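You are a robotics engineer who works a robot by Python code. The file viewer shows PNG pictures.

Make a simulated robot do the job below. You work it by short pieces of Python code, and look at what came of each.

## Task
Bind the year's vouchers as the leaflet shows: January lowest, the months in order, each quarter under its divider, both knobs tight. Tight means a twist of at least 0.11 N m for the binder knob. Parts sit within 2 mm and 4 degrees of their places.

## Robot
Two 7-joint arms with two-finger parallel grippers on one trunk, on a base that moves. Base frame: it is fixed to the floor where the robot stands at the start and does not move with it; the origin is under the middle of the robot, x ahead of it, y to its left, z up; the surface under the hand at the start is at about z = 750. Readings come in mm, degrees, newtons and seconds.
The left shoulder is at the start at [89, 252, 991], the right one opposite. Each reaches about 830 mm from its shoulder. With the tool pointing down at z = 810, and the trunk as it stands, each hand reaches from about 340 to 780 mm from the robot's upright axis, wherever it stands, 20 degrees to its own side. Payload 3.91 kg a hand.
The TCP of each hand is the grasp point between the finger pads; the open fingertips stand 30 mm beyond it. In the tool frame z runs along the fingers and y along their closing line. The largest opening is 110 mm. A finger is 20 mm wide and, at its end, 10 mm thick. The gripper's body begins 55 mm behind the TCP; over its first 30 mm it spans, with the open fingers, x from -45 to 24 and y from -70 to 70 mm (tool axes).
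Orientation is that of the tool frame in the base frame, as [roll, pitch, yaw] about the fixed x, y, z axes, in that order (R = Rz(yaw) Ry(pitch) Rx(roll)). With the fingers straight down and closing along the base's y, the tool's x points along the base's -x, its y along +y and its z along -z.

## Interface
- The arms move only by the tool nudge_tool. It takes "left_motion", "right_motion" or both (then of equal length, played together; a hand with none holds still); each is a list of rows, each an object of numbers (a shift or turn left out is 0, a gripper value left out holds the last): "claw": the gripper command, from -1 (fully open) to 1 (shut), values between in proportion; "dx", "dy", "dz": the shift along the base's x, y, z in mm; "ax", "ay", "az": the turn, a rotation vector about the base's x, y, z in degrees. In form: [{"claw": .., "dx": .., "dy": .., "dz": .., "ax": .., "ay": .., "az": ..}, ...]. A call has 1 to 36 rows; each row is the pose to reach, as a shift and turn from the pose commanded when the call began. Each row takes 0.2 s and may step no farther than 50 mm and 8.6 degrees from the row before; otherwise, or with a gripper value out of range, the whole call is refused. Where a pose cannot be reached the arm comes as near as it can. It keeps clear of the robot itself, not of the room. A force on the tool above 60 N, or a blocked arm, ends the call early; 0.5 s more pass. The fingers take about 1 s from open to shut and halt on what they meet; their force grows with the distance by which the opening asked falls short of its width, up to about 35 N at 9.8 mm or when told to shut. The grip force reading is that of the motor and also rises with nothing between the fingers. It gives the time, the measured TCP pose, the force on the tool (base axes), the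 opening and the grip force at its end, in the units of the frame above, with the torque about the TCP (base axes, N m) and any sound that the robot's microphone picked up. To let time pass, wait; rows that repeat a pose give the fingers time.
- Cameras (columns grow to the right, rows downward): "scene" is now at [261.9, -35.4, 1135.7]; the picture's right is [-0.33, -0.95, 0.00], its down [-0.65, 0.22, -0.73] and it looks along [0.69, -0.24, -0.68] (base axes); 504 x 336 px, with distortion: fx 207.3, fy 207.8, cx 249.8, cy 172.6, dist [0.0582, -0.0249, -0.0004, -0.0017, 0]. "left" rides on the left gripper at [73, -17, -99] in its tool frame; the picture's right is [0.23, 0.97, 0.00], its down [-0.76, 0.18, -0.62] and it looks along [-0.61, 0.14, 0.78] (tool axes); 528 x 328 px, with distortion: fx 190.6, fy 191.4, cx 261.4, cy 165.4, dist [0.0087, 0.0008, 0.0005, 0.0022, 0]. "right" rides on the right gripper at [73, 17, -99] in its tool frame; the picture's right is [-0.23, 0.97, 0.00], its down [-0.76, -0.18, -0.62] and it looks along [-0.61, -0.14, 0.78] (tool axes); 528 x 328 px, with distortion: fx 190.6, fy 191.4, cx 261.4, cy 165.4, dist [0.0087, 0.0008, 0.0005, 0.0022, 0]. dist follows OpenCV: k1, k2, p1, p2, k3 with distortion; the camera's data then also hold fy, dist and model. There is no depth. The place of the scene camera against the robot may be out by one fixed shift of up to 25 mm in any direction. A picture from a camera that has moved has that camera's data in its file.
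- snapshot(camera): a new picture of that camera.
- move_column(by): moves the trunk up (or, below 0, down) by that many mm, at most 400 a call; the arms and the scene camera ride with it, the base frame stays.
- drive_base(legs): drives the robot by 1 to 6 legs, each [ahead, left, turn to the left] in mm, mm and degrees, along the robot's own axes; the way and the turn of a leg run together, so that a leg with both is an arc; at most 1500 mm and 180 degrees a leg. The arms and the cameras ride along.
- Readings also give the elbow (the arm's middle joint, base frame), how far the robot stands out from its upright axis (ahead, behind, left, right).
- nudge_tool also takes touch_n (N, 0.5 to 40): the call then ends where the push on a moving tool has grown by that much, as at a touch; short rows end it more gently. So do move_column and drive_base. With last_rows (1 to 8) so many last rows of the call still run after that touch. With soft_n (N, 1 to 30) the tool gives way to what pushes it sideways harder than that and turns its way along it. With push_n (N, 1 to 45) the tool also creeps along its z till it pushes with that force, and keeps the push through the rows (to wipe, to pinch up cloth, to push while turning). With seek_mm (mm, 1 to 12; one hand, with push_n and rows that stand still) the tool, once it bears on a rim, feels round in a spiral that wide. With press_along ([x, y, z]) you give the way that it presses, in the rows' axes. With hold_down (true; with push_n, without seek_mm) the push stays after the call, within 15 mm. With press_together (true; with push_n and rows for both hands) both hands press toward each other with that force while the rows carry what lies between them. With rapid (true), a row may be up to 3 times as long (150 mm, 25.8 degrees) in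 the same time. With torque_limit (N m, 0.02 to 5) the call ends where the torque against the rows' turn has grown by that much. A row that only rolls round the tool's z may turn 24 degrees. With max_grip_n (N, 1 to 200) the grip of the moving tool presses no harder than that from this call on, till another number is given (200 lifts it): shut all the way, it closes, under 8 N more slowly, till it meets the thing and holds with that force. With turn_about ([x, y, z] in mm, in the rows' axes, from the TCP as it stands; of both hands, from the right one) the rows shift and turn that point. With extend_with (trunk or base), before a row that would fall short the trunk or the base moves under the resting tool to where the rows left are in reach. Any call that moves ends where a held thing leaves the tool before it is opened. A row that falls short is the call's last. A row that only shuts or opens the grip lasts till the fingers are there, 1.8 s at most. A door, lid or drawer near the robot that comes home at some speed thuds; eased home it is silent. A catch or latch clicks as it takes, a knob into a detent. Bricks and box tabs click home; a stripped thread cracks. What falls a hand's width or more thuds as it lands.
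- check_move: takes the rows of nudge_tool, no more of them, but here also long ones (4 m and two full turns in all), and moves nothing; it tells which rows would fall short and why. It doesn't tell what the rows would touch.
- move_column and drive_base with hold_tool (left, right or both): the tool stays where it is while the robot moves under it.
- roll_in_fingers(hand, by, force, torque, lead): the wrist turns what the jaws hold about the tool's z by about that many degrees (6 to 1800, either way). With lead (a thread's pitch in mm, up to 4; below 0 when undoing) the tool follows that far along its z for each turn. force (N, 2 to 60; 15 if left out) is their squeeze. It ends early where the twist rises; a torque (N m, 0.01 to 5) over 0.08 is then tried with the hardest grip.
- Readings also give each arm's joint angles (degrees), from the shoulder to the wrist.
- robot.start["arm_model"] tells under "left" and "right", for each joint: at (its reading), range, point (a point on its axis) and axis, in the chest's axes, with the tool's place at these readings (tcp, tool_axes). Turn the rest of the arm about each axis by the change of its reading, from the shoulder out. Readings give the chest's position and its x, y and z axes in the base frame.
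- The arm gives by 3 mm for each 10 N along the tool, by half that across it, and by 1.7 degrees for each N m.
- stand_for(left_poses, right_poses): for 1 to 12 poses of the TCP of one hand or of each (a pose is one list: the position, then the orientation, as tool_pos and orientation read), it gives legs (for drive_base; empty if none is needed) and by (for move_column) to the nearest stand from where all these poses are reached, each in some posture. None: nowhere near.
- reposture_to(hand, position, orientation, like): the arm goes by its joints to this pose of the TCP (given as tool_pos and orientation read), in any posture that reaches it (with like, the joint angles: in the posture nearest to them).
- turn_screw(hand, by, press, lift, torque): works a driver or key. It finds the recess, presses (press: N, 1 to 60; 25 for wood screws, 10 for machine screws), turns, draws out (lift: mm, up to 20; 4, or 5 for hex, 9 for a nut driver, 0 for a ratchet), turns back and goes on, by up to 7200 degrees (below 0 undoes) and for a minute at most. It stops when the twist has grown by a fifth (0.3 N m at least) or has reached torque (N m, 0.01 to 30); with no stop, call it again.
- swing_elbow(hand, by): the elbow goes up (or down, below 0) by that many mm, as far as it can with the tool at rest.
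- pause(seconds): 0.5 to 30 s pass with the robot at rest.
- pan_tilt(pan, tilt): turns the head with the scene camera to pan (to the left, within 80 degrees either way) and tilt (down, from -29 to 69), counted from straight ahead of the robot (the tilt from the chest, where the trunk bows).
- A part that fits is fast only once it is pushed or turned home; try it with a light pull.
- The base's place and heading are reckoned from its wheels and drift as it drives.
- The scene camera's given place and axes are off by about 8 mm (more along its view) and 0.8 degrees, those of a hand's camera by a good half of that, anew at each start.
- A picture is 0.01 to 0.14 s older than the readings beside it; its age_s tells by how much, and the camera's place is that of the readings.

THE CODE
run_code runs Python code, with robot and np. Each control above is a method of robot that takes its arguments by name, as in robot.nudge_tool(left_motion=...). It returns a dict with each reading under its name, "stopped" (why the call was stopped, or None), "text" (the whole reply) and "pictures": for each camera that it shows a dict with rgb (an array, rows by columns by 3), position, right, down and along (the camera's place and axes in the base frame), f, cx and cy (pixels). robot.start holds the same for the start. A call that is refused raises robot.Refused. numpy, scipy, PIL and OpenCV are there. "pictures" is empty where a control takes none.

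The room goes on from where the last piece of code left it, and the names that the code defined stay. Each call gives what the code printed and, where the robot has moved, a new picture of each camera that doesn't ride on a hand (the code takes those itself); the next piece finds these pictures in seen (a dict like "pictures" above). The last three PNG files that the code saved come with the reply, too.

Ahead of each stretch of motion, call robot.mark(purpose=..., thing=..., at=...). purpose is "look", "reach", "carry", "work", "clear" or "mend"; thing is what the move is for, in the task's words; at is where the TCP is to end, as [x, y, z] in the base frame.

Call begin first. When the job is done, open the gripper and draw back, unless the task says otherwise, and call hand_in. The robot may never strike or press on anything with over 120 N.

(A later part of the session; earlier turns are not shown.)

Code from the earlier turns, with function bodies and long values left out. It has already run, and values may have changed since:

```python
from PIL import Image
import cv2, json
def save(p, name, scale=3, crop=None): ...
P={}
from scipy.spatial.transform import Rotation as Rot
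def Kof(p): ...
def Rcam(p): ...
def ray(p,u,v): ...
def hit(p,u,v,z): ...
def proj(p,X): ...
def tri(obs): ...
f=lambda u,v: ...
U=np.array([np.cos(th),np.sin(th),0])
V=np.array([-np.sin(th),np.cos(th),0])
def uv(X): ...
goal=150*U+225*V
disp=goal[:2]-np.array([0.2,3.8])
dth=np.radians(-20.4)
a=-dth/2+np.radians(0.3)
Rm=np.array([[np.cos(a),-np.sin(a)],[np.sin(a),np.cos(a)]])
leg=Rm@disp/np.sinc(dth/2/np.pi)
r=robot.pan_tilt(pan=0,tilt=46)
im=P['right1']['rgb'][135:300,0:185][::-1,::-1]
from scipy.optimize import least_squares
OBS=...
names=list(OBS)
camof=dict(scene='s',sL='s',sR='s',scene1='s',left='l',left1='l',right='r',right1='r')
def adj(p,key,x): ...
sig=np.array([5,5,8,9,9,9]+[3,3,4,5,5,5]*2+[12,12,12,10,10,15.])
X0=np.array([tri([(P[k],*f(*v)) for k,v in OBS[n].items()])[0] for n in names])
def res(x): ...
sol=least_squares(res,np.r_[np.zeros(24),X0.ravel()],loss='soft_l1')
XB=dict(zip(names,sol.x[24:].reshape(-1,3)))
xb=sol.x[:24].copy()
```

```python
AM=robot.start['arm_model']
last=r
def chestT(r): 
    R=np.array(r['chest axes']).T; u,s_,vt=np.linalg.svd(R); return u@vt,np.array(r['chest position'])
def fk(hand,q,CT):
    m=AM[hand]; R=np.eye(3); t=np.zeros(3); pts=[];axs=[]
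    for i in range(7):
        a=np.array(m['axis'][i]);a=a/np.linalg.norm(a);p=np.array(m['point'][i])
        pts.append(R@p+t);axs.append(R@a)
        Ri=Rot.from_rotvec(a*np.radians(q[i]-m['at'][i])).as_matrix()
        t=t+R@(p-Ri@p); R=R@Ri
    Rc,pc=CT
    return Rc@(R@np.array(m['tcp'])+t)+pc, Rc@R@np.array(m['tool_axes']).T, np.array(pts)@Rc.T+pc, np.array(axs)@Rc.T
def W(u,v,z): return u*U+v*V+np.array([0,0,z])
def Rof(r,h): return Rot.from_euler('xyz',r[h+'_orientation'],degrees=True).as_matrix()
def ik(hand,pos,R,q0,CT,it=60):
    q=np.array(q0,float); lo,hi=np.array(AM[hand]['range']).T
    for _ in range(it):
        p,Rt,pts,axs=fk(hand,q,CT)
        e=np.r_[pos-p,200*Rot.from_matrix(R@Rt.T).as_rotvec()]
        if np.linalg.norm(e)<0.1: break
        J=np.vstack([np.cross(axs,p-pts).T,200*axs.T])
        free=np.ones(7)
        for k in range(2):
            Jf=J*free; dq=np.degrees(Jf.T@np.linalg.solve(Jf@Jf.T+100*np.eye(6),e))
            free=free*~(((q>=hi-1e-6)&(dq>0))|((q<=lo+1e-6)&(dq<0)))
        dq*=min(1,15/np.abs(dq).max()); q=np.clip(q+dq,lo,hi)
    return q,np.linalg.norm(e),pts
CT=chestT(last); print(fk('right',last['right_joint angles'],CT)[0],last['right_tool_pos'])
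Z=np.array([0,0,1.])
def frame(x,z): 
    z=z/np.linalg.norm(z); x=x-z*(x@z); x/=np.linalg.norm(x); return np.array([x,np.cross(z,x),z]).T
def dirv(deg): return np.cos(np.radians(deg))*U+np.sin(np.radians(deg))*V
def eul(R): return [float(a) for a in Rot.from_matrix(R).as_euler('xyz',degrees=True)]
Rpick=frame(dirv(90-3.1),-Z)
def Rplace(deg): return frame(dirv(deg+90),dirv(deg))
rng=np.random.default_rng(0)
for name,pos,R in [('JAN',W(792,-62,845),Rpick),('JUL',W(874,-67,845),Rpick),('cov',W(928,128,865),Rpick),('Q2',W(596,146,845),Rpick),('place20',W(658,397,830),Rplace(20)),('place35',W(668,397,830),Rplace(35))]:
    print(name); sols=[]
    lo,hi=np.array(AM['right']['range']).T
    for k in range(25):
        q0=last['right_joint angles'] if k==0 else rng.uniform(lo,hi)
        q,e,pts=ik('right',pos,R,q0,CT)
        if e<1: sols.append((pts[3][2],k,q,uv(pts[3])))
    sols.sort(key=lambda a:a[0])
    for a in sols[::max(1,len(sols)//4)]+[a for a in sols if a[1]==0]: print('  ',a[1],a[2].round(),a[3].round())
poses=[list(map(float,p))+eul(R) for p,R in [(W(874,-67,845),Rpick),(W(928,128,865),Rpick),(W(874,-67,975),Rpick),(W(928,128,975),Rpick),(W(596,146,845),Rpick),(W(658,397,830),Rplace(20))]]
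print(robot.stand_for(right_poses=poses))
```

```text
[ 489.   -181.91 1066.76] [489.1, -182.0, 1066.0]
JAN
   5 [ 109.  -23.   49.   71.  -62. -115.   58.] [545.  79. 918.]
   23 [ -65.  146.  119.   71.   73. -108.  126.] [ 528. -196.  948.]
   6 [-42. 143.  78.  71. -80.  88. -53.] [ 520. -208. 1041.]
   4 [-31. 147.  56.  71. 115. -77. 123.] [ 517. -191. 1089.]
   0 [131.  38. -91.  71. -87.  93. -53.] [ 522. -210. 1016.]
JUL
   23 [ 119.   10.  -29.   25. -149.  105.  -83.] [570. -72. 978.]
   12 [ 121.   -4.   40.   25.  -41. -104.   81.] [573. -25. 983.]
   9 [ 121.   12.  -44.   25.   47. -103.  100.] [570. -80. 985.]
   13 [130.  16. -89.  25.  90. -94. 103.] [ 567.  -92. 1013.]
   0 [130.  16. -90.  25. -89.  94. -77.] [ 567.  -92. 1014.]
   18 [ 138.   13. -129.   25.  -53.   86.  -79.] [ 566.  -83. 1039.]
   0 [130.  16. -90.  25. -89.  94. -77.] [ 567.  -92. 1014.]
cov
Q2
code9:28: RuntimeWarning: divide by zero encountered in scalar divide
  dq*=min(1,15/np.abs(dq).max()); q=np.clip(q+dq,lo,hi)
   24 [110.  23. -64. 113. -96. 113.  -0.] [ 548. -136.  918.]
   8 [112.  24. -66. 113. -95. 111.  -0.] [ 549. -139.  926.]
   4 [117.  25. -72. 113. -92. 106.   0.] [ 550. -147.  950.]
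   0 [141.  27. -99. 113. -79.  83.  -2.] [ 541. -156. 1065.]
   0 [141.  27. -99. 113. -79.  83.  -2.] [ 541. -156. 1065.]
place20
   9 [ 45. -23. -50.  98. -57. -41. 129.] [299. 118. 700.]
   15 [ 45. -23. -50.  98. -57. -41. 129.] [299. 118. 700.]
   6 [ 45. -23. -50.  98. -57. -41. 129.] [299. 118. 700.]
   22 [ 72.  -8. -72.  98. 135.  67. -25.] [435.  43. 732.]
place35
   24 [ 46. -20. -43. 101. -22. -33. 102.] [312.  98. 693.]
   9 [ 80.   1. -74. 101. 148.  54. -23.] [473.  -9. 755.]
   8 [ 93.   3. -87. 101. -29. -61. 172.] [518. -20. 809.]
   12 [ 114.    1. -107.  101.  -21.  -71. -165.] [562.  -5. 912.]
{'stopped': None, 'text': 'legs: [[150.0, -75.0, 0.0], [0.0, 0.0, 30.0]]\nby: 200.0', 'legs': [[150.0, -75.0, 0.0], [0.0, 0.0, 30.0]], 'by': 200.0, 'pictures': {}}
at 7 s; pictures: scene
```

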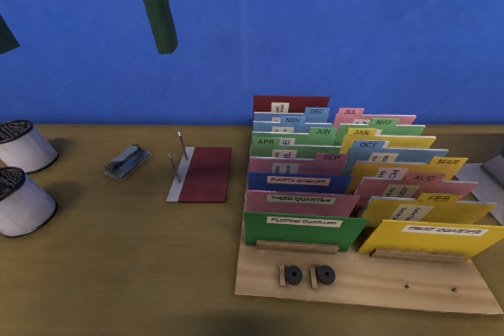

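```python
import warnings; warnings.filterwarnings('ignore')
def CTof(u0,v0,hd,dz,pitch=36.2,cx=73):
    Rz=Rot.from_euler('z',-20.7+hd,degrees=True).as_matrix()
    return Rz@Rot.from_euler('y',pitch,degrees=True).as_matrix(), W(u0,v0,1004+dz)+Rz@np.array([cx,0,0])
def family(hand,pos,R,CT,q0,rngs=range(-140,141,10)):
    # solutions over the elbow's swing, by stepping along the null space
    q,e,pts=ik(hand,pos,R,q0,CT)
    if e>1: return []
    out=[(q,uv(pts[3]),pts)]; lo,hi=np.array(AM[hand]['range']).T
    for sg in (1,-1):
        qq=q.copy(); prev=None
        for k in range(40):
            p,Rt,pts,axs=fk(hand,qq,CT); J=np.vstack([np.cross(axs,p-pts).T,200*axs.T]); n=np.linalg.svd(J)[2][-1]
            if prev is None: n=n*sg
            elif n@prev<0: n=-n
            prev=n; q1=qq+n*12
            if (q1<lo).any() or (q1>hi).any(): break
            qq,e,pts=ik(hand,pos,R,q1,CT)
            if e>1: break
            out.append((qq,uv(pts[3]),pts))
    return sorted(out,key=lambda a:a[1][2])
flip=np.diag([-1,-1,1.])
for st in [(215,300,8,170),(215,300,8,100),(200,330,15,170)]:
    CT2=CTof(*st); print(st,'shoulders',uv(CT2[1]+CT2[0]@[20,-252,0]).round(),uv(CT2[1]+CT2[0]@[20,252,0]).round())
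    for name,pos,R,q0 in [('JUL',W(874,-67,845),Rpick,[130,16,-90,45,90,-94,-60]),('cov',W(928,128,865),Rpick,[130,16,-90,45,90,-94,-60]),('Q1',W(587,-52,845),Rpick,[130,30,-90,100,90,-94,-10]),('Q2',W(596,146,845),Rpick,[130,30,-90,100,90,-94,-10]),('pl10',W(680,400,830),Rplace(10),[90,10,-80,100,-40,-60,0]),('pl25',W(680,400,830),Rplace(25),[90,10,-80,100,-40,-60,0])]:
        F=family('right',pos,R@flip,CT2,q0)
        print(' ',name,len(F))
        for a in ([F[0],F[len(F)//2],F[-1]] if F else []): print('     ',a[0].round(),a[1].round())
```

```text
(215, 300, 8, 170) shoulders [ 338.   63. 1162.] [ 268.  562. 1162.]
  JUL 39
      [  79.   14.   17.   68.   -2. -112. -102.] [588.   7. 947.]
      [ 106.  -11.   79.   68.  -69.  -89. -134.] [ 645.  139. 1053.]
      [ 140.    3.  144.   68. -133.  -50. -126.] [ 668.   73. 1217.]
  cov 29
      [  91.    0.    3.   51.   -2. -106.  -82.] [626.  99. 997.]
      [ 103.  -19.   56.   51.  -57.  -94. -103.] [ 626.  190. 1048.]
      [ 135.   18. -141.   51.  131.  -61.  -60.] [ 669.   24. 1188.]
  Q1 24
      [ 155.   94. -146.  135.   69.  -73.  -34.] [ 390. -266. 1137.]
      [ 51.  93. -45. 135.  70. -67. -32.] [ 405. -265. 1166.]
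      [ -6. 144. -18. 135.  58. -14.   6.] [ 564. -110. 1337.]
  Q2 15
      [  58.   40.  -41.  135.   50. -115.  -15.] [ 484. -119.  923.]
      [105.  54. -95. 135.  65. -84.   4.] [ 575. -159. 1080.]
      [ 150.   34. -147.  135.   72.  -47.   20.] [ 631.  -70. 1253.]
  pl10 22
      [ 38.   1. -57.  95. -84. -56.  -7.] [365.  86. 830.]
      [ 67.   9. -90.  95. -60. -86.   4.] [510.  62. 875.]
      [ 113.  -17. -146.   95.    5. -114.   55.] [ 620.  217. 1068.]
  pl25 26
      [ 35.   6. -51. 101. -79. -35. -10.] [350.  54. 828.]
      [  16.  -19.  -25.  101. -140.   -2.   25.] [240. 170. 862.]
      [ 111.   -5. -142.  101.  -19. -105.   45.] [ 641.  153. 1053.]
(215, 300, 8, 100) shoulders [ 338.   63. 1092.] [ 268.  562. 1092.]
  JUL 16
      [  84.   36.  -15.   72.   39. -114.  -78.] [585. -94. 930.]
      [115.  56. -82.  72.  85. -87. -63.] [ 581. -163. 1055.]
      [ 149.   46. -144.   72.  120.  -62.  -68.] [ 601. -131. 1164.]
  cov 17
      [  97.    8.  -12.   56.   16. -114.  -73.] [643.  66. 954.]
      [115.  27. -74.  56.  76. -94. -53.] [ 658.  -21. 1042.]
      [ 143.   20. -140.   56.  131.  -66.  -59.] [ 662.   13. 1161.]
  Q1 21
      [ 164.  100. -137.  139.   78.  -88.  -37.] [ 367. -268. 1051.]
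      [ 76.  98. -56. 139.  82. -75. -35.] [ 383. -267. 1120.]
      [ 12. 146. -23. 139.  99. -18. -35.] [ 502. -112. 1325.]
  Q2 13
      [  77.   46.  -49.  140.   69. -114.   -2.] [ 544. -135.  919.]
      [120.  55. -96. 140.  79. -85.   7.] [ 585. -161. 1065.]
      [ 160.   39. -141.  140.   86.  -53.   11.] [ 600.  -99. 1222.]
  pl10 17
      [ 35.  -3. -53. 107. -78. -53. -24.] [345. 105. 761.]
      [ 16. -23. -35. 107. -96. -24. -26.] [239. 194. 801.]
      [ 106.    0. -122.  107.  -20. -115.   25.] [639. 128. 961.]
  pl25 26
      [ 32.   1. -47. 113. -62. -34. -35.] [333.  76. 758.]
      [  14.  -22.  -28.  113.  -17.  -10. -102.] [231. 187. 801.]
      [ 128.  -12. -145.  113.   -3. -109.   55.] [ 646.  193. 1076.]
(200, 330, 15, 170) shoulders [ 351.  110. 1162.] [ 221.  596. 1162.]
  JUL 39
      [  76.   23.   26.   67.   -0. -112. -106.] [594.  29. 947.]
      [ 85.  60. -47.  67.  70. -88. -72.] [ 570. -119. 1056.]
      [ 141.   16.  143.   67. -137.  -49. -129.] [ 679.   84. 1221.]
  cov 38
      [  87.    9.   11.   59.   -3. -110.  -87.] [629. 126. 977.]
      [ 109.  -15.   77.   59.  -72.  -89. -115.] [ 643.  245. 1072.]
      [ 139.   -3.  146.   59. -137.  -55. -106.] [ 671.  194. 1212.]
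  Q1 33
      [ 164.  122. -141.  133.   64.  -90.  -53.] [ 317. -202. 1046.]
      [ 23. 120. -40. 133.  75. -30. -29.] [ 484. -162. 1304.]
      [ -3. 143. -36. 133.   3.  -5.  56.] [ 582.  -50. 1344.]
  Q2 16
      [  42.   50.  -23.  140.   52. -111.  -19.] [ 463. -117.  943.]
      [ 95.  71. -86. 140.  64. -82.  -1.] [ 546. -153. 1093.]
      [ 147.   59. -145.  140.   67.  -59.   10.] [ 598. -112. 1205.]
  pl10 19
      [ 32.   6. -47. 104. -84. -53.  -7.] [349.  94. 828.]
      [  15.  -18.  -23.  104. -115.  -22.    1.] [238. 195. 860.]
      [  98.   11. -126.  104.  -28. -114.   31.] [636. 146. 992.]
  pl25 38
      [ 28.  11. -40. 109. -79. -32. -10.] [338.  62. 832.]
      [  14.  -16.  -17.  109.    3.   -0. -114.] [234. 181. 858.]
      [ 111.    8. -143.  109.  -25. -109.   45.] [ 661.  166. 1050.]
at 7 s; pictures: none, as the robot has not moved
```

```python
robot.mark(purpose="reach", thing="vouchers and binder", at=last['right_tool_pos'])
last=robot.move_column(by=220,hold_tool='both'); print(last['text'])
CT=chestT(last); print('shoulders',uv(CT[1]+CT[0]@[20,-252,0]).round(),uv(CT[1]+CT[0]@[20,252,0]).round())
P['scene2']=robot.snapshot(camera='scene')['pictures']['scene']; save(P['scene2'],'a.png'); print(uv(P['scene2']['position']),P['scene2']['along'])
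```

```text
time: 10.8
left_tool_pos: [682.8, 111.1, 1106.6]
left_orientation: [-179.9, -0.1, 160.0]
left_contact_force: [0.4, -1.3, 0.0]
left_moment: [-0.01, 0.01, 0.0]
left_grip_width: 109.9
left_grasp_force: 0.0
left_joint angles: [121.8, 32.2, -93.4, 103.3, -77.4, 91.4, -109.1]
left_elbow: [657.4, 420.8, 1286.0]
right_tool_pos: [489.5, -181.2, 1066.9]
right_orientation: [179.9, -0.1, 160.0]
right_contact_force: [0.8, -0.4, -0.8]
right_moment: [-0.02, 0.06, -0.01]
right_grip_width: 110.0
right_grasp_force: 0.1
right_joint angles: [116.3, 54.1, -91.3, 127.2, -82.5, 91.5, -106.8]
right_elbow: [283.1, -408.4, 1245.9]
trunk travel left (down, up): [-470.0, 44.0]
robot x, y, heading: [211.6, 153.2, -20.0]
stands out: [503.0, 280.0, 467.0, 568.0]
chest position: [231.2, 143.6, 1219.3]
chest axes: [[0.8953, -0.3255, -0.304], [0.3417, 0.9398, 0.0], [0.2857, -0.1039, 0.9527]]
head pan, tilt: [0.0, 46.0]
shoulders [ 188.  -36. 1213.] [ 181.  468. 1213.]
[ 320.46  218.48 1367.6 ] [ 0.65 -0.24 -0.72]
at 11 s; pictures: scene, a.png
```

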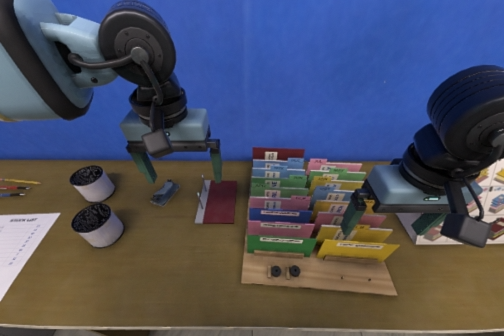

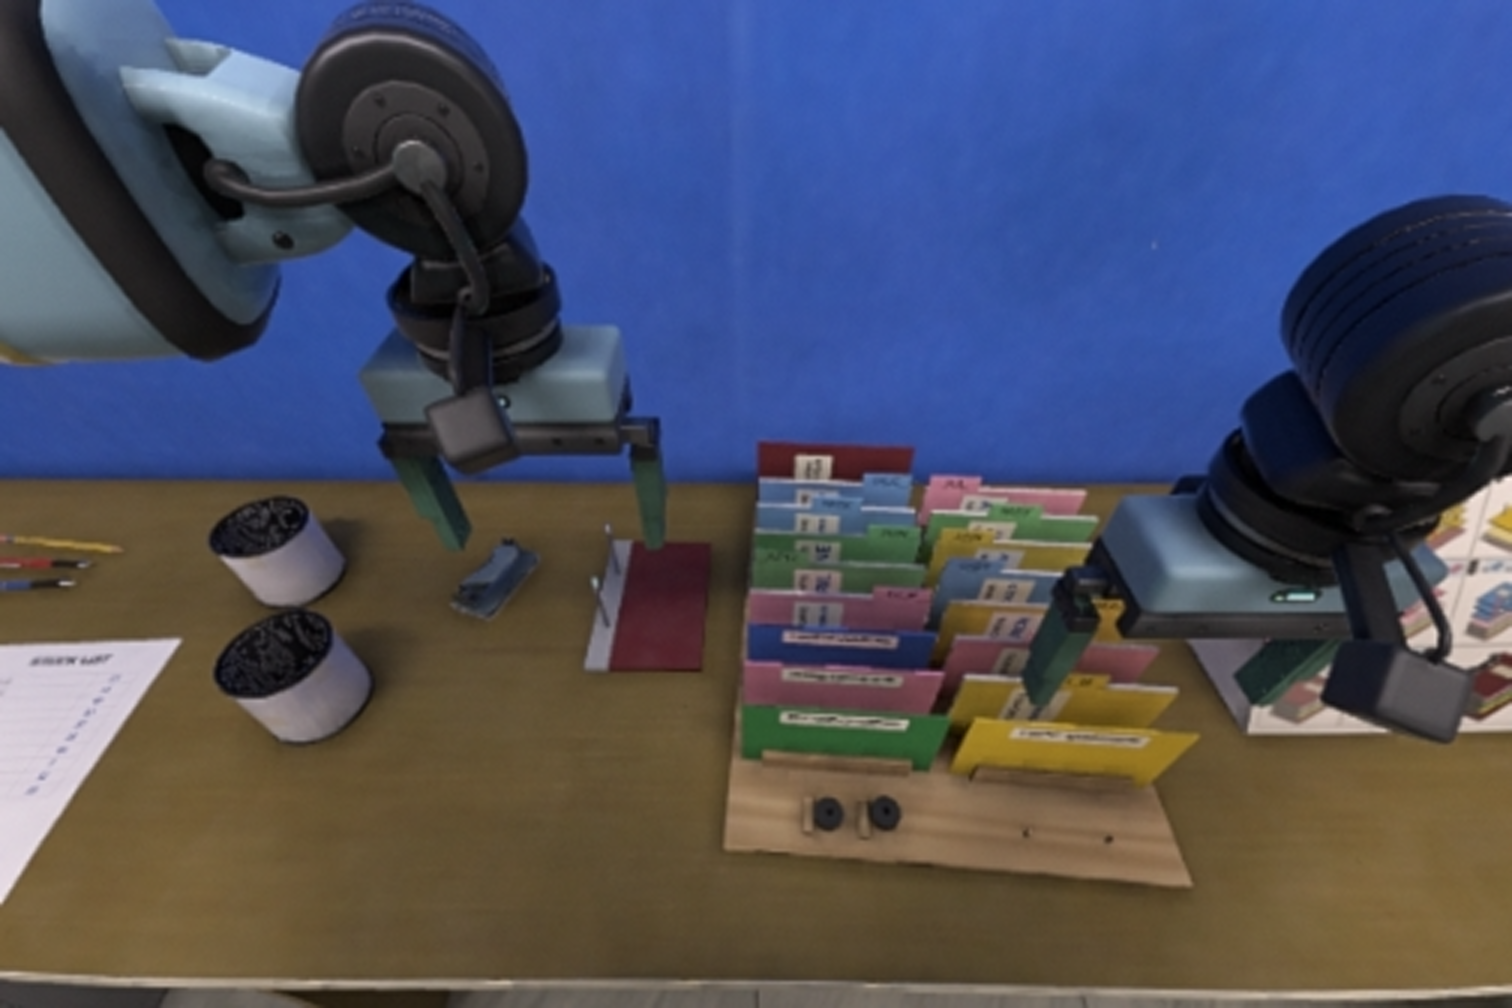

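```python
robot.mark(purpose="look", thing="room at the desk's edge", at=last['right_tool_pos'])
last=robot.pan_tilt(pan=0,tilt=68)
P['down']=robot.snapshot(camera='scene')['pictures']['scene']; save(P['down'],'a.png'); print(uv(P['down']['position']),P['down']['along'])
```

```text
[ 285.67  218.05 1333.5 ] [ 0.35 -0.13 -0.93]
at 12 s; pictures: scene, a.png
```

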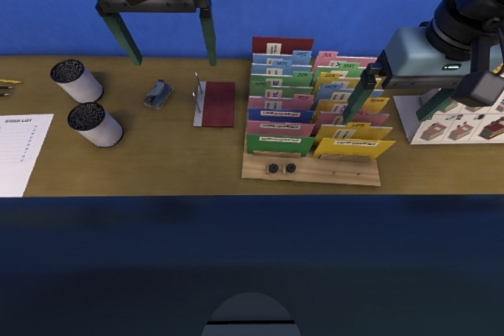

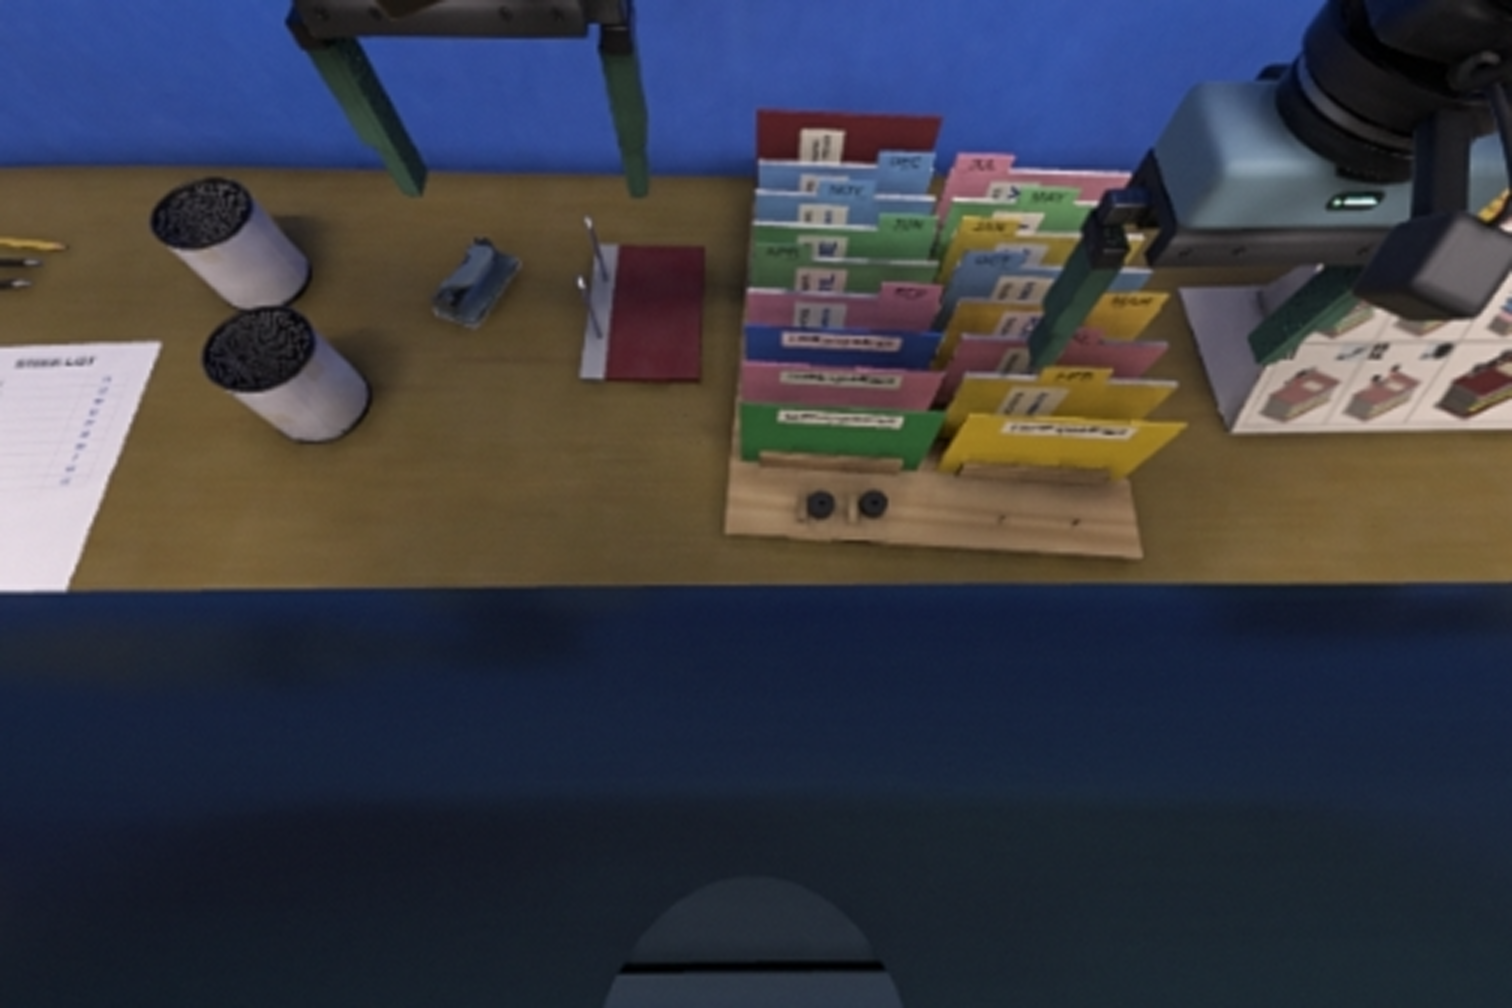

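```python
CT2=CTof(262,295,8,215,17.7,22)
for name,pos,R,q0 in [('JUL',W(874,-67,845),Rpick,[130,16,-90,45,90,-94,-60]),('cov',W(928,128,865),Rpick,[130,16,-90,45,90,-94,-60]),('Q1',W(587,-52,845),Rpick,[130,30,-90,100,90,-94,-10]),('Q2',W(596,146,845),Rpick,[130,30,-90,100,90,-94,-10]),('Q2up',W(596,146,960),Rpick,[130,30,-90,100,90,-94,-10]),('pl10',W(650,400,830),Rplace(10),[90,10,-80,100,-40,-60,0])]:
    F=family('right',pos,R@flip,CT2,q0); print(' ',name,len(F))
    for a in ([F[0],F[len(F)//2],F[-1]] if F else []): print('     ',a[0].round(),a[1].round())
x0,y0,h0=last['robot x, y, heading']
goal=W(262,295,0); disp=goal[:2]-np.array([x0,y0]); dth=np.radians(-12.7-h0)
a=-dth/2-np.radians(h0); Rm=np.array([[np.cos(a),-np.sin(a)],[np.sin(a),np.cos(a)]])
leg=Rm@disp/np.sinc(dth/2/np.pi); print(goal,leg)
robot.mark(purpose="reach", thing="vouchers and binder", at=[float(x) for x in W(665,135,1067)])
last=robot.pan_tilt(pan=-8,tilt=42)
last=robot.drive_base(legs=[[float(leg[0]),float(leg[1]),float(np.degrees(dth))]],touch_n=10)
print(last['text'])
def snap(c): return robot.snapshot(camera=c)['pictures'][c]
for c in ['scene','left','right']:
    P[c+'3']=snap(c); save(P[c+'3'],c+'.png')
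```

```text
JUL 38
      [  58.   14.   14.   63.    1. -105.  -99.] [576.  -5. 985.]
      [ 75.  47. -63.  63.  70. -81. -67.] [ 580. -144. 1091.]
      [ 115.    3.  145.   63. -130.  -47. -125.] [ 671.   63. 1228.]
  cov 36
      [ 72.   0.   1.  44.  -1. -98. -80.] [ 622.   90. 1042.]
      [  87.  -20.   74.   44.  -70.  -82. -102.] [ 628.  179. 1107.]
      [ 110.   13. -145.   44.  137.  -57.  -63.] [ 671.   39. 1202.]
  Q1 22
      [  -1.   35.   12.  131.   40. -111.  -64.] [ 308. -151.  949.]
      [ 38.  85. -56. 131.  61. -67. -29.] [ 416. -271. 1170.]
      [ 120.   84. -142.  131.   63.  -60.  -25.] [ 440. -267. 1201.]
  Q2 15
      [  30.   33.  -38.  130.   37. -113.  -25.] [ 443. -103.  936.]
      [ 73.  51. -89. 130.  57. -84.   2.] [ 563. -157. 1081.]
      [ 119.   34. -142.  130.   64.  -50.   22.] [ 645.  -76. 1244.]
  Q2up 13
      [  64.   47.  -56.  139.   69. -110.    1.] [ 557. -145. 1054.]
      [ 107.   52. -104.  139.   79.  -81.    9.] [ 598. -158. 1203.]
      [ 144.   31. -146.  139.   87.  -45.   14.] [ 607.  -72. 1368.]
  pl10 21
      [ 17.  -1. -59.  85. -94. -57.   5.] [346.  86. 881.]
      [ 44.   5. -93.  85. -65. -86.  10.] [481.  70. 912.]
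      [  83.  -17. -146.   85.   -3. -114.   51.] [ 592.  203. 1058.]
[349.36 183.35   0.  ] [123.79  67.75]
time: 16.9
left_tool_pos: [819.1, 198.1, 1106.9]
left_orientation: [179.9, 0.0, 167.1]
left_contact_force: [-0.7, -1.0, -1.0]
left_moment: [-0.01, 0.0, 0.03]
left_grip_width: 109.9
left_grasp_force: 0.0
left_joint angles: [121.9, 32.2, -93.3, 103.3, -77.3, 91.4, -109.1]
left_elbow: [757.4, 497.6, 1282.7]
right_tool_pos: [662.7, -117.3, 1066.8]
right_orientation: [180.0, 0.0, 167.1]
right_contact_force: [-0.3, 0.8, 0.1]
right_moment: [0.0, 0.01, -0.01]
right_grip_width: 110.0
right_grasp_force: 0.1
right_joint angles: [116.4, 54.1, -91.2, 127.3, -82.4, 91.5, -106.8]
right_elbow: [482.7, -367.4, 1244.6]
trunk travel left (down, up): [-467.0, 47.0]
robot x, y, heading: [346.9, 184.0, -12.9]
stands out: [502.0, 280.0, 467.0, 568.0]
chest position: [367.0, 174.9, 1217.5]
chest axes: [[0.9286, -0.2132, -0.3037], [0.2238, 0.9746, 0.0002], [0.296, -0.0682, 0.9528]]
head pan, tilt: [-7.9, 42.1]
at 17 s; pictures: scene, scene.png, left.png, right.png
```

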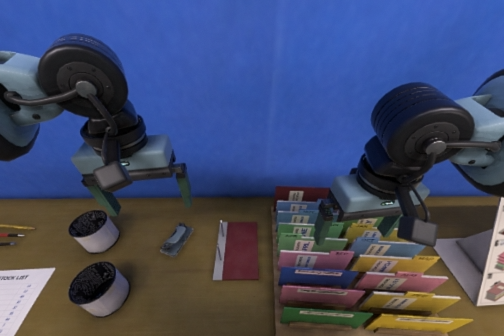

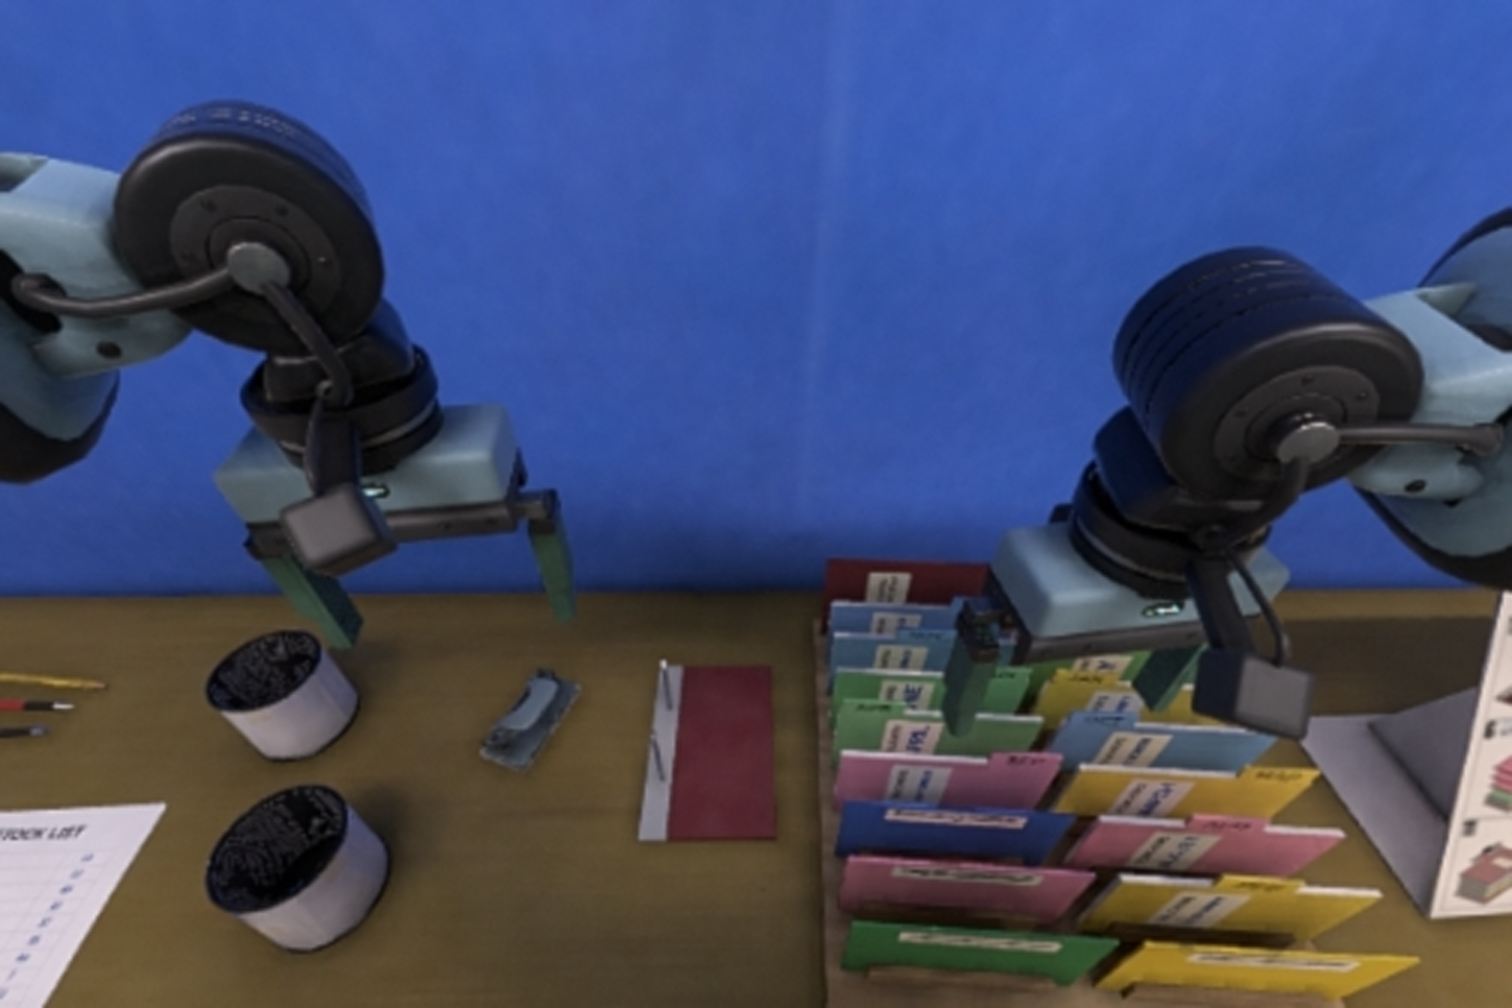

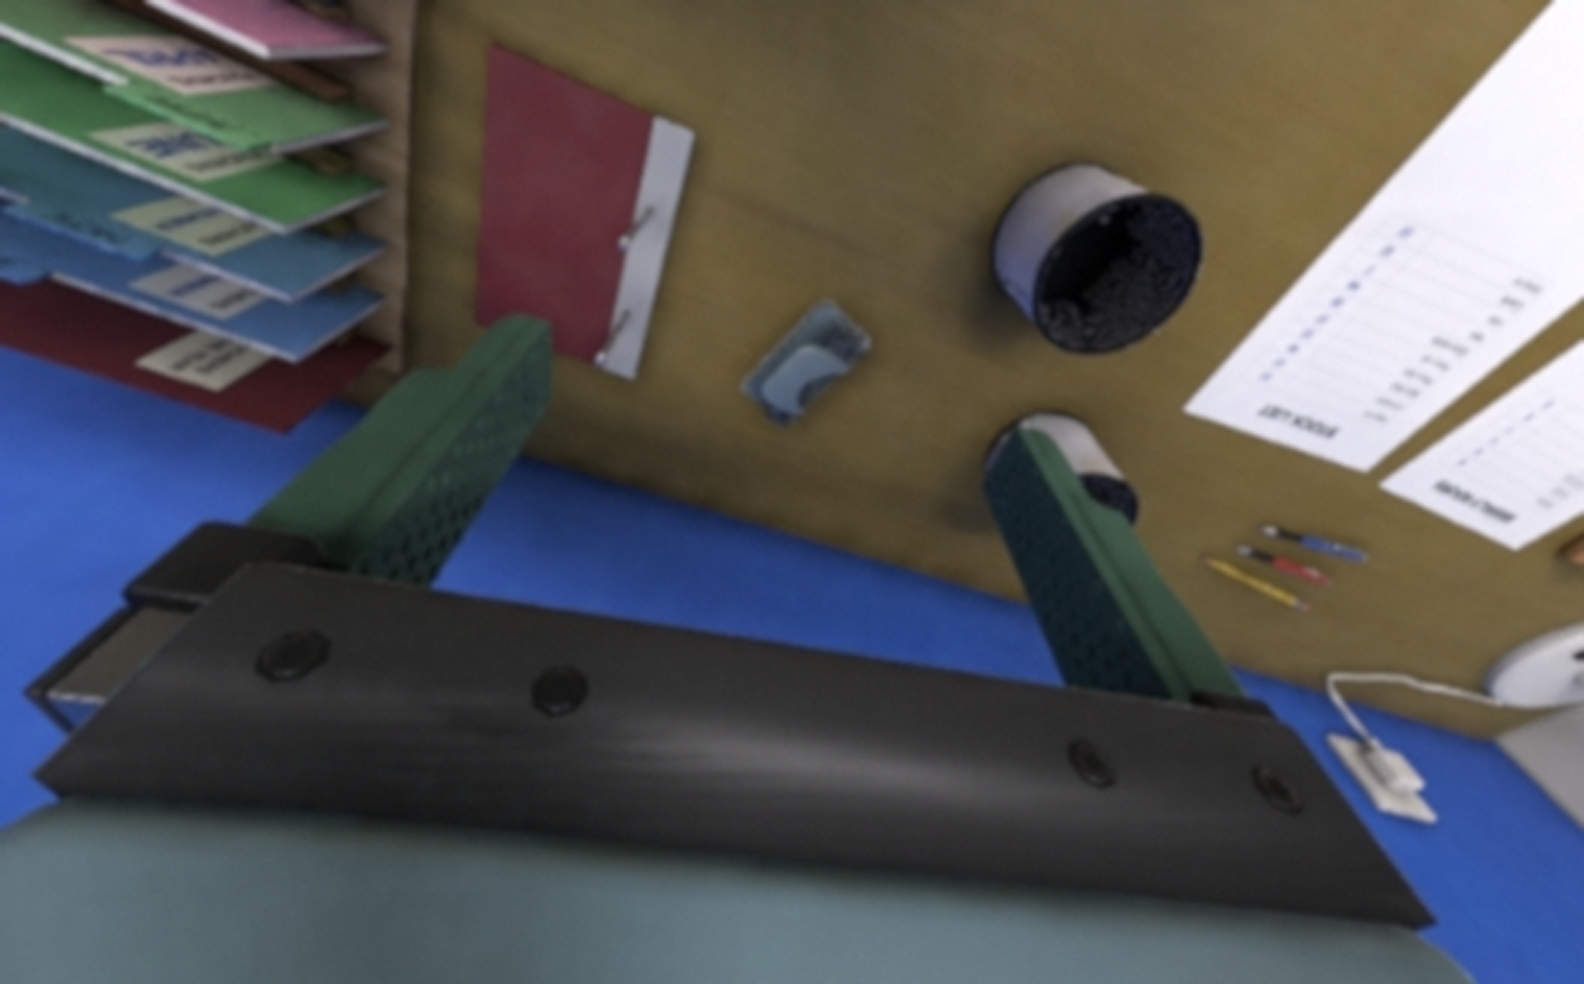

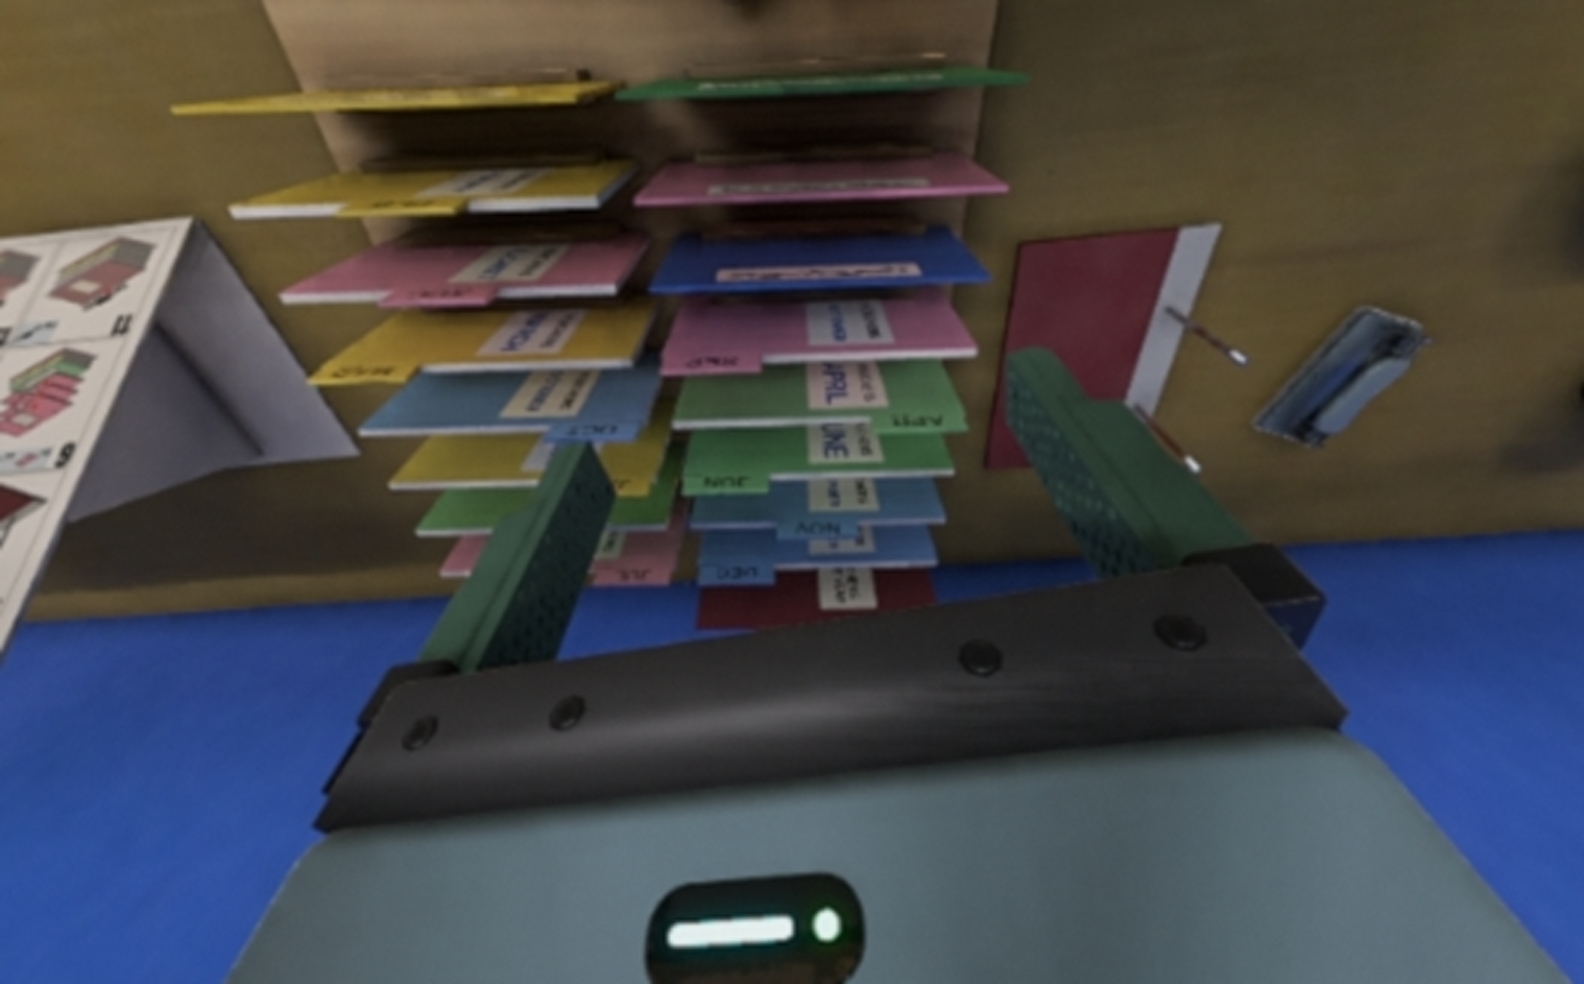

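```python
from scipy.spatial.transform import Slerp
from scipy.ndimage import gaussian_filter1d
CLAW={'left':-1.0,'right':-1.0}
def claw_of(w): return float(np.clip(1-2*w/110.,-1,1))
def pose(h,r=None):
    r=r or last; return np.array(r[h+'_tool_pos'],float),Rof(r,h)
def plan(h,wps,vmax=40.,wmax=7.,blend=15.,start=None,ease=2.0,n=None):
    """wps: list of (pos,R,claw or None[,speed factor]); rounded corners, eased ends -> list of (pos,R,claw)"""
    p0,R0=pose(h) if start is None else start[:2]
    c0=CLAW[h] if start is None or len(start)<3 else start[2]
    pts=[(p0,R0,c0)];T=[0.]
    for w in wps:
        c=pts[-1][2] if len(w)<3 or w[2] is None else w[2]; k=w[3] if len(w)>3 else 1.
        d=max(np.linalg.norm(w[0]-pts[-1][0])/vmax,np.degrees(Rot.from_matrix(w[1]@pts[-1][1].T).magnitude())/wmax,abs(c-pts[-1][2])/0.4,1e-3)/k
        pts.append((np.array(w[0],float),w[1],c));T.append(T[-1]+d)
    dt=0.02; sg=blend/vmax; pad=sg*2
    t=np.arange(-pad,T[-1]+pad+dt,dt); tc=np.clip(t,0,T[-1])
    pos=np.array([np.interp(tc,T,[p[0][i] for p in pts]) for i in range(3)]).T
    q=Slerp(T,Rot.from_matrix([p[1] for p in pts]))(tc).as_quat()
    for i in range(1,len(q)):
        if q[i]@q[i-1]<0:q[i]=-q[i]
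    cl=np.interp(tc,T,[p[2] for p in pts])
    if sg>0: pos=gaussian_filter1d(pos,sg/dt,axis=0,mode='nearest');q=gaussian_filter1d(q,sg/dt,axis=0,mode='nearest')
    L=t[-1]-t[0]; N=n or int(np.ceil(L+ease*0.5)); 
    s_=np.linspace(0,N,400); e=max(ease,1e-3); vel=np.minimum(1,np.minimum(s_/e+0.25,(N-s_)/e+0.25)); cum=np.r_[0,np.cumsum((vel[1:]+vel[:-1])/2)]; cum/=cum[-1]
    out=[]
    for i in range(1,N+1):
        j=int(round(np.interp(i,s_,cum)*(len(t)-1))); out.append((pos[j],Rot.from_quat(q[j]).as_matrix(),float(cl[j])))
    out[-1]=pts[-1]; return out
def rows_of(h,traj,start=None):
    p0,R0=pose(h) if start is None else start; rows=[]
    for p,R,c in traj:
        d=p-p0; a=Rot.from_matrix(R@R0.T).as_rotvec(degrees=True)
        row=dict(dx=float(d[0]),dy=float(d[1]),dz=float(d[2]),ax=float(a[0]),ay=float(a[1]),az=float(a[2]))
        if c is not None: row['claw']=float(c)
        rows.append(row)
    return rows
def brief(r,hs=('left','right')):
    print('t',r['time'],'stopped:',r['stopped'],[ (k,r[k]) for k in r if 'sound' in k or 'hear' in k])
    for h in hs: print(' ',h,uv(np.array(r[h+'_tool_pos'])),r[h+'_orientation'],'F',r[h+'_contact_force'],'M',r[h+'_moment'],'w',r[h+'_grip_width'],r[h+'_grasp_force'],'q',r[h+'_joint angles'],'elb',uv(np.array(r[h+'_elbow'])).round())
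def run(left=None,right=None,quiet=False,**kw):
    global last
    a={}
    if left and right:
        n=max(len(left),len(right)); left=left+[left[-1]]*(n-len(left)); right=right+[right[-1]]*(n-len(right))
    if left: a['left_motion']=rows_of('left',left)
    if right: a['right_motion']=rows_of('right',right)
    last=robot.nudge_tool(**a,**kw)
    for h,tj in (('left',left),('right',right)):
        if tj and tj[-1][2] is not None: CLAW[h]=tj[-1][2]
    if not quiet: brief(last,[h for h,tj in (('left',left),('right',right)) if tj])
    return last
def check(h,traj): return robot.check_move(**{h+'_motion':rows_of(h,traj)})['text']
def mark(p,t,at): robot.mark(purpose=p,thing=t,at=[round(float(x),1) for x in at])
cam3={k:adj(P[k+'3'],k+'1',xb) for k in ('scene','left','right')}
for n,o in dict(tip1=dict(left=(623,243),right=(1246,362)),tip2=dict(left=(601,360),right=(1199,471)),foot1=dict(left=(651,209),right=(1168,309)),bFL=dict(left=(696,131),right=(1221,224)),bFR=dict(left=(491,43),right=(1019,243))).items():
    X,e=tri([(cam3[k],*f(*v)) for k,v in o.items()]); print(n,uv(X),e)
RL0=frame(-V,-Z)
tj=plan('left',[(W(792,395,910),RL0,-1)])
print(len(tj),check('left',tj))
mark('reach','binder base',W(792,395,815))
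run(left=tj)
P['left4']=snap('left'); save(P['left4'],'a.png')
print(last['text'])
```

```text
tip1 [751.59 394.09 851.81] [0.6, 0.6]
tip2 [830.85 394.81 852.47] [1.5, 1.5]
foot1 [753.23 394.61 761.96] [0.6, 0.6]
bFL [697.57 411.34 760.3 ] [1.3, 1.3]
bFR [699.32 281.93 757.28] [0.4, 0.4]
15 every row is in reach
t 20.2 stopped: None []
  left [792.76 395.56 910.2 ] [-179.9, 0.3, -110.8] F [0.0, 1.2, 0.0] M [0.0, 0.02, 0.03] w 109.9 0.0 q [103.5, 9.0, -104.2, 69.7, -88.8, 74.8, -36.9] elb [ 590.  615. 1182.]
time: 20.2
left_tool_pos: [881.4, 89.8, 910.2]
left_orientation: [-179.9, 0.3, -110.8]
left_contact_force: [0.0, 1.2, 0.0]
left_moment: [0.0, 0.02, 0.03]
left_grip_width: 109.9
left_grasp_force: 0.0
left_joint angles: [103.5, 9.0, -104.2, 69.7, -88.8, 74.8, -36.9]
left_elbow: [769.4, 366.6, 1181.5]
right_tool_pos: [663.2, -117.0, 1066.8]
right_orientation: [180.0, 0.0, 167.1]
right_contact_force: [-1.1, 0.7, -0.1]
right_moment: [-0.03, -0.01, -0.02]
right_grip_width: 110.0
right_grasp_force: 0.0
right_joint angles: [116.3, 54.1, -91.3, 127.3, -82.5, 91.5, -106.8]
right_elbow: [484.4, -366.6, 1243.5]
left joints allow a turn about the tool's z of: [130.0, -210.0]
trunk travel left (down, up): [-467.0, 47.0]
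robot x, y, heading: [347.0, 184.1, -12.9]
stands out: [611.0, 280.0, 350.0, 568.0]
chest position: [367.4, 175.2, 1217.8]
chest axes: [[0.9288, -0.2132, -0.3031], [0.2238, 0.9746, 0.0], [0.2954, -0.0678, 0.9529]]
head pan, tilt: [-7.9, 42.1]
at 20 s; pictures: scene, a.png
```

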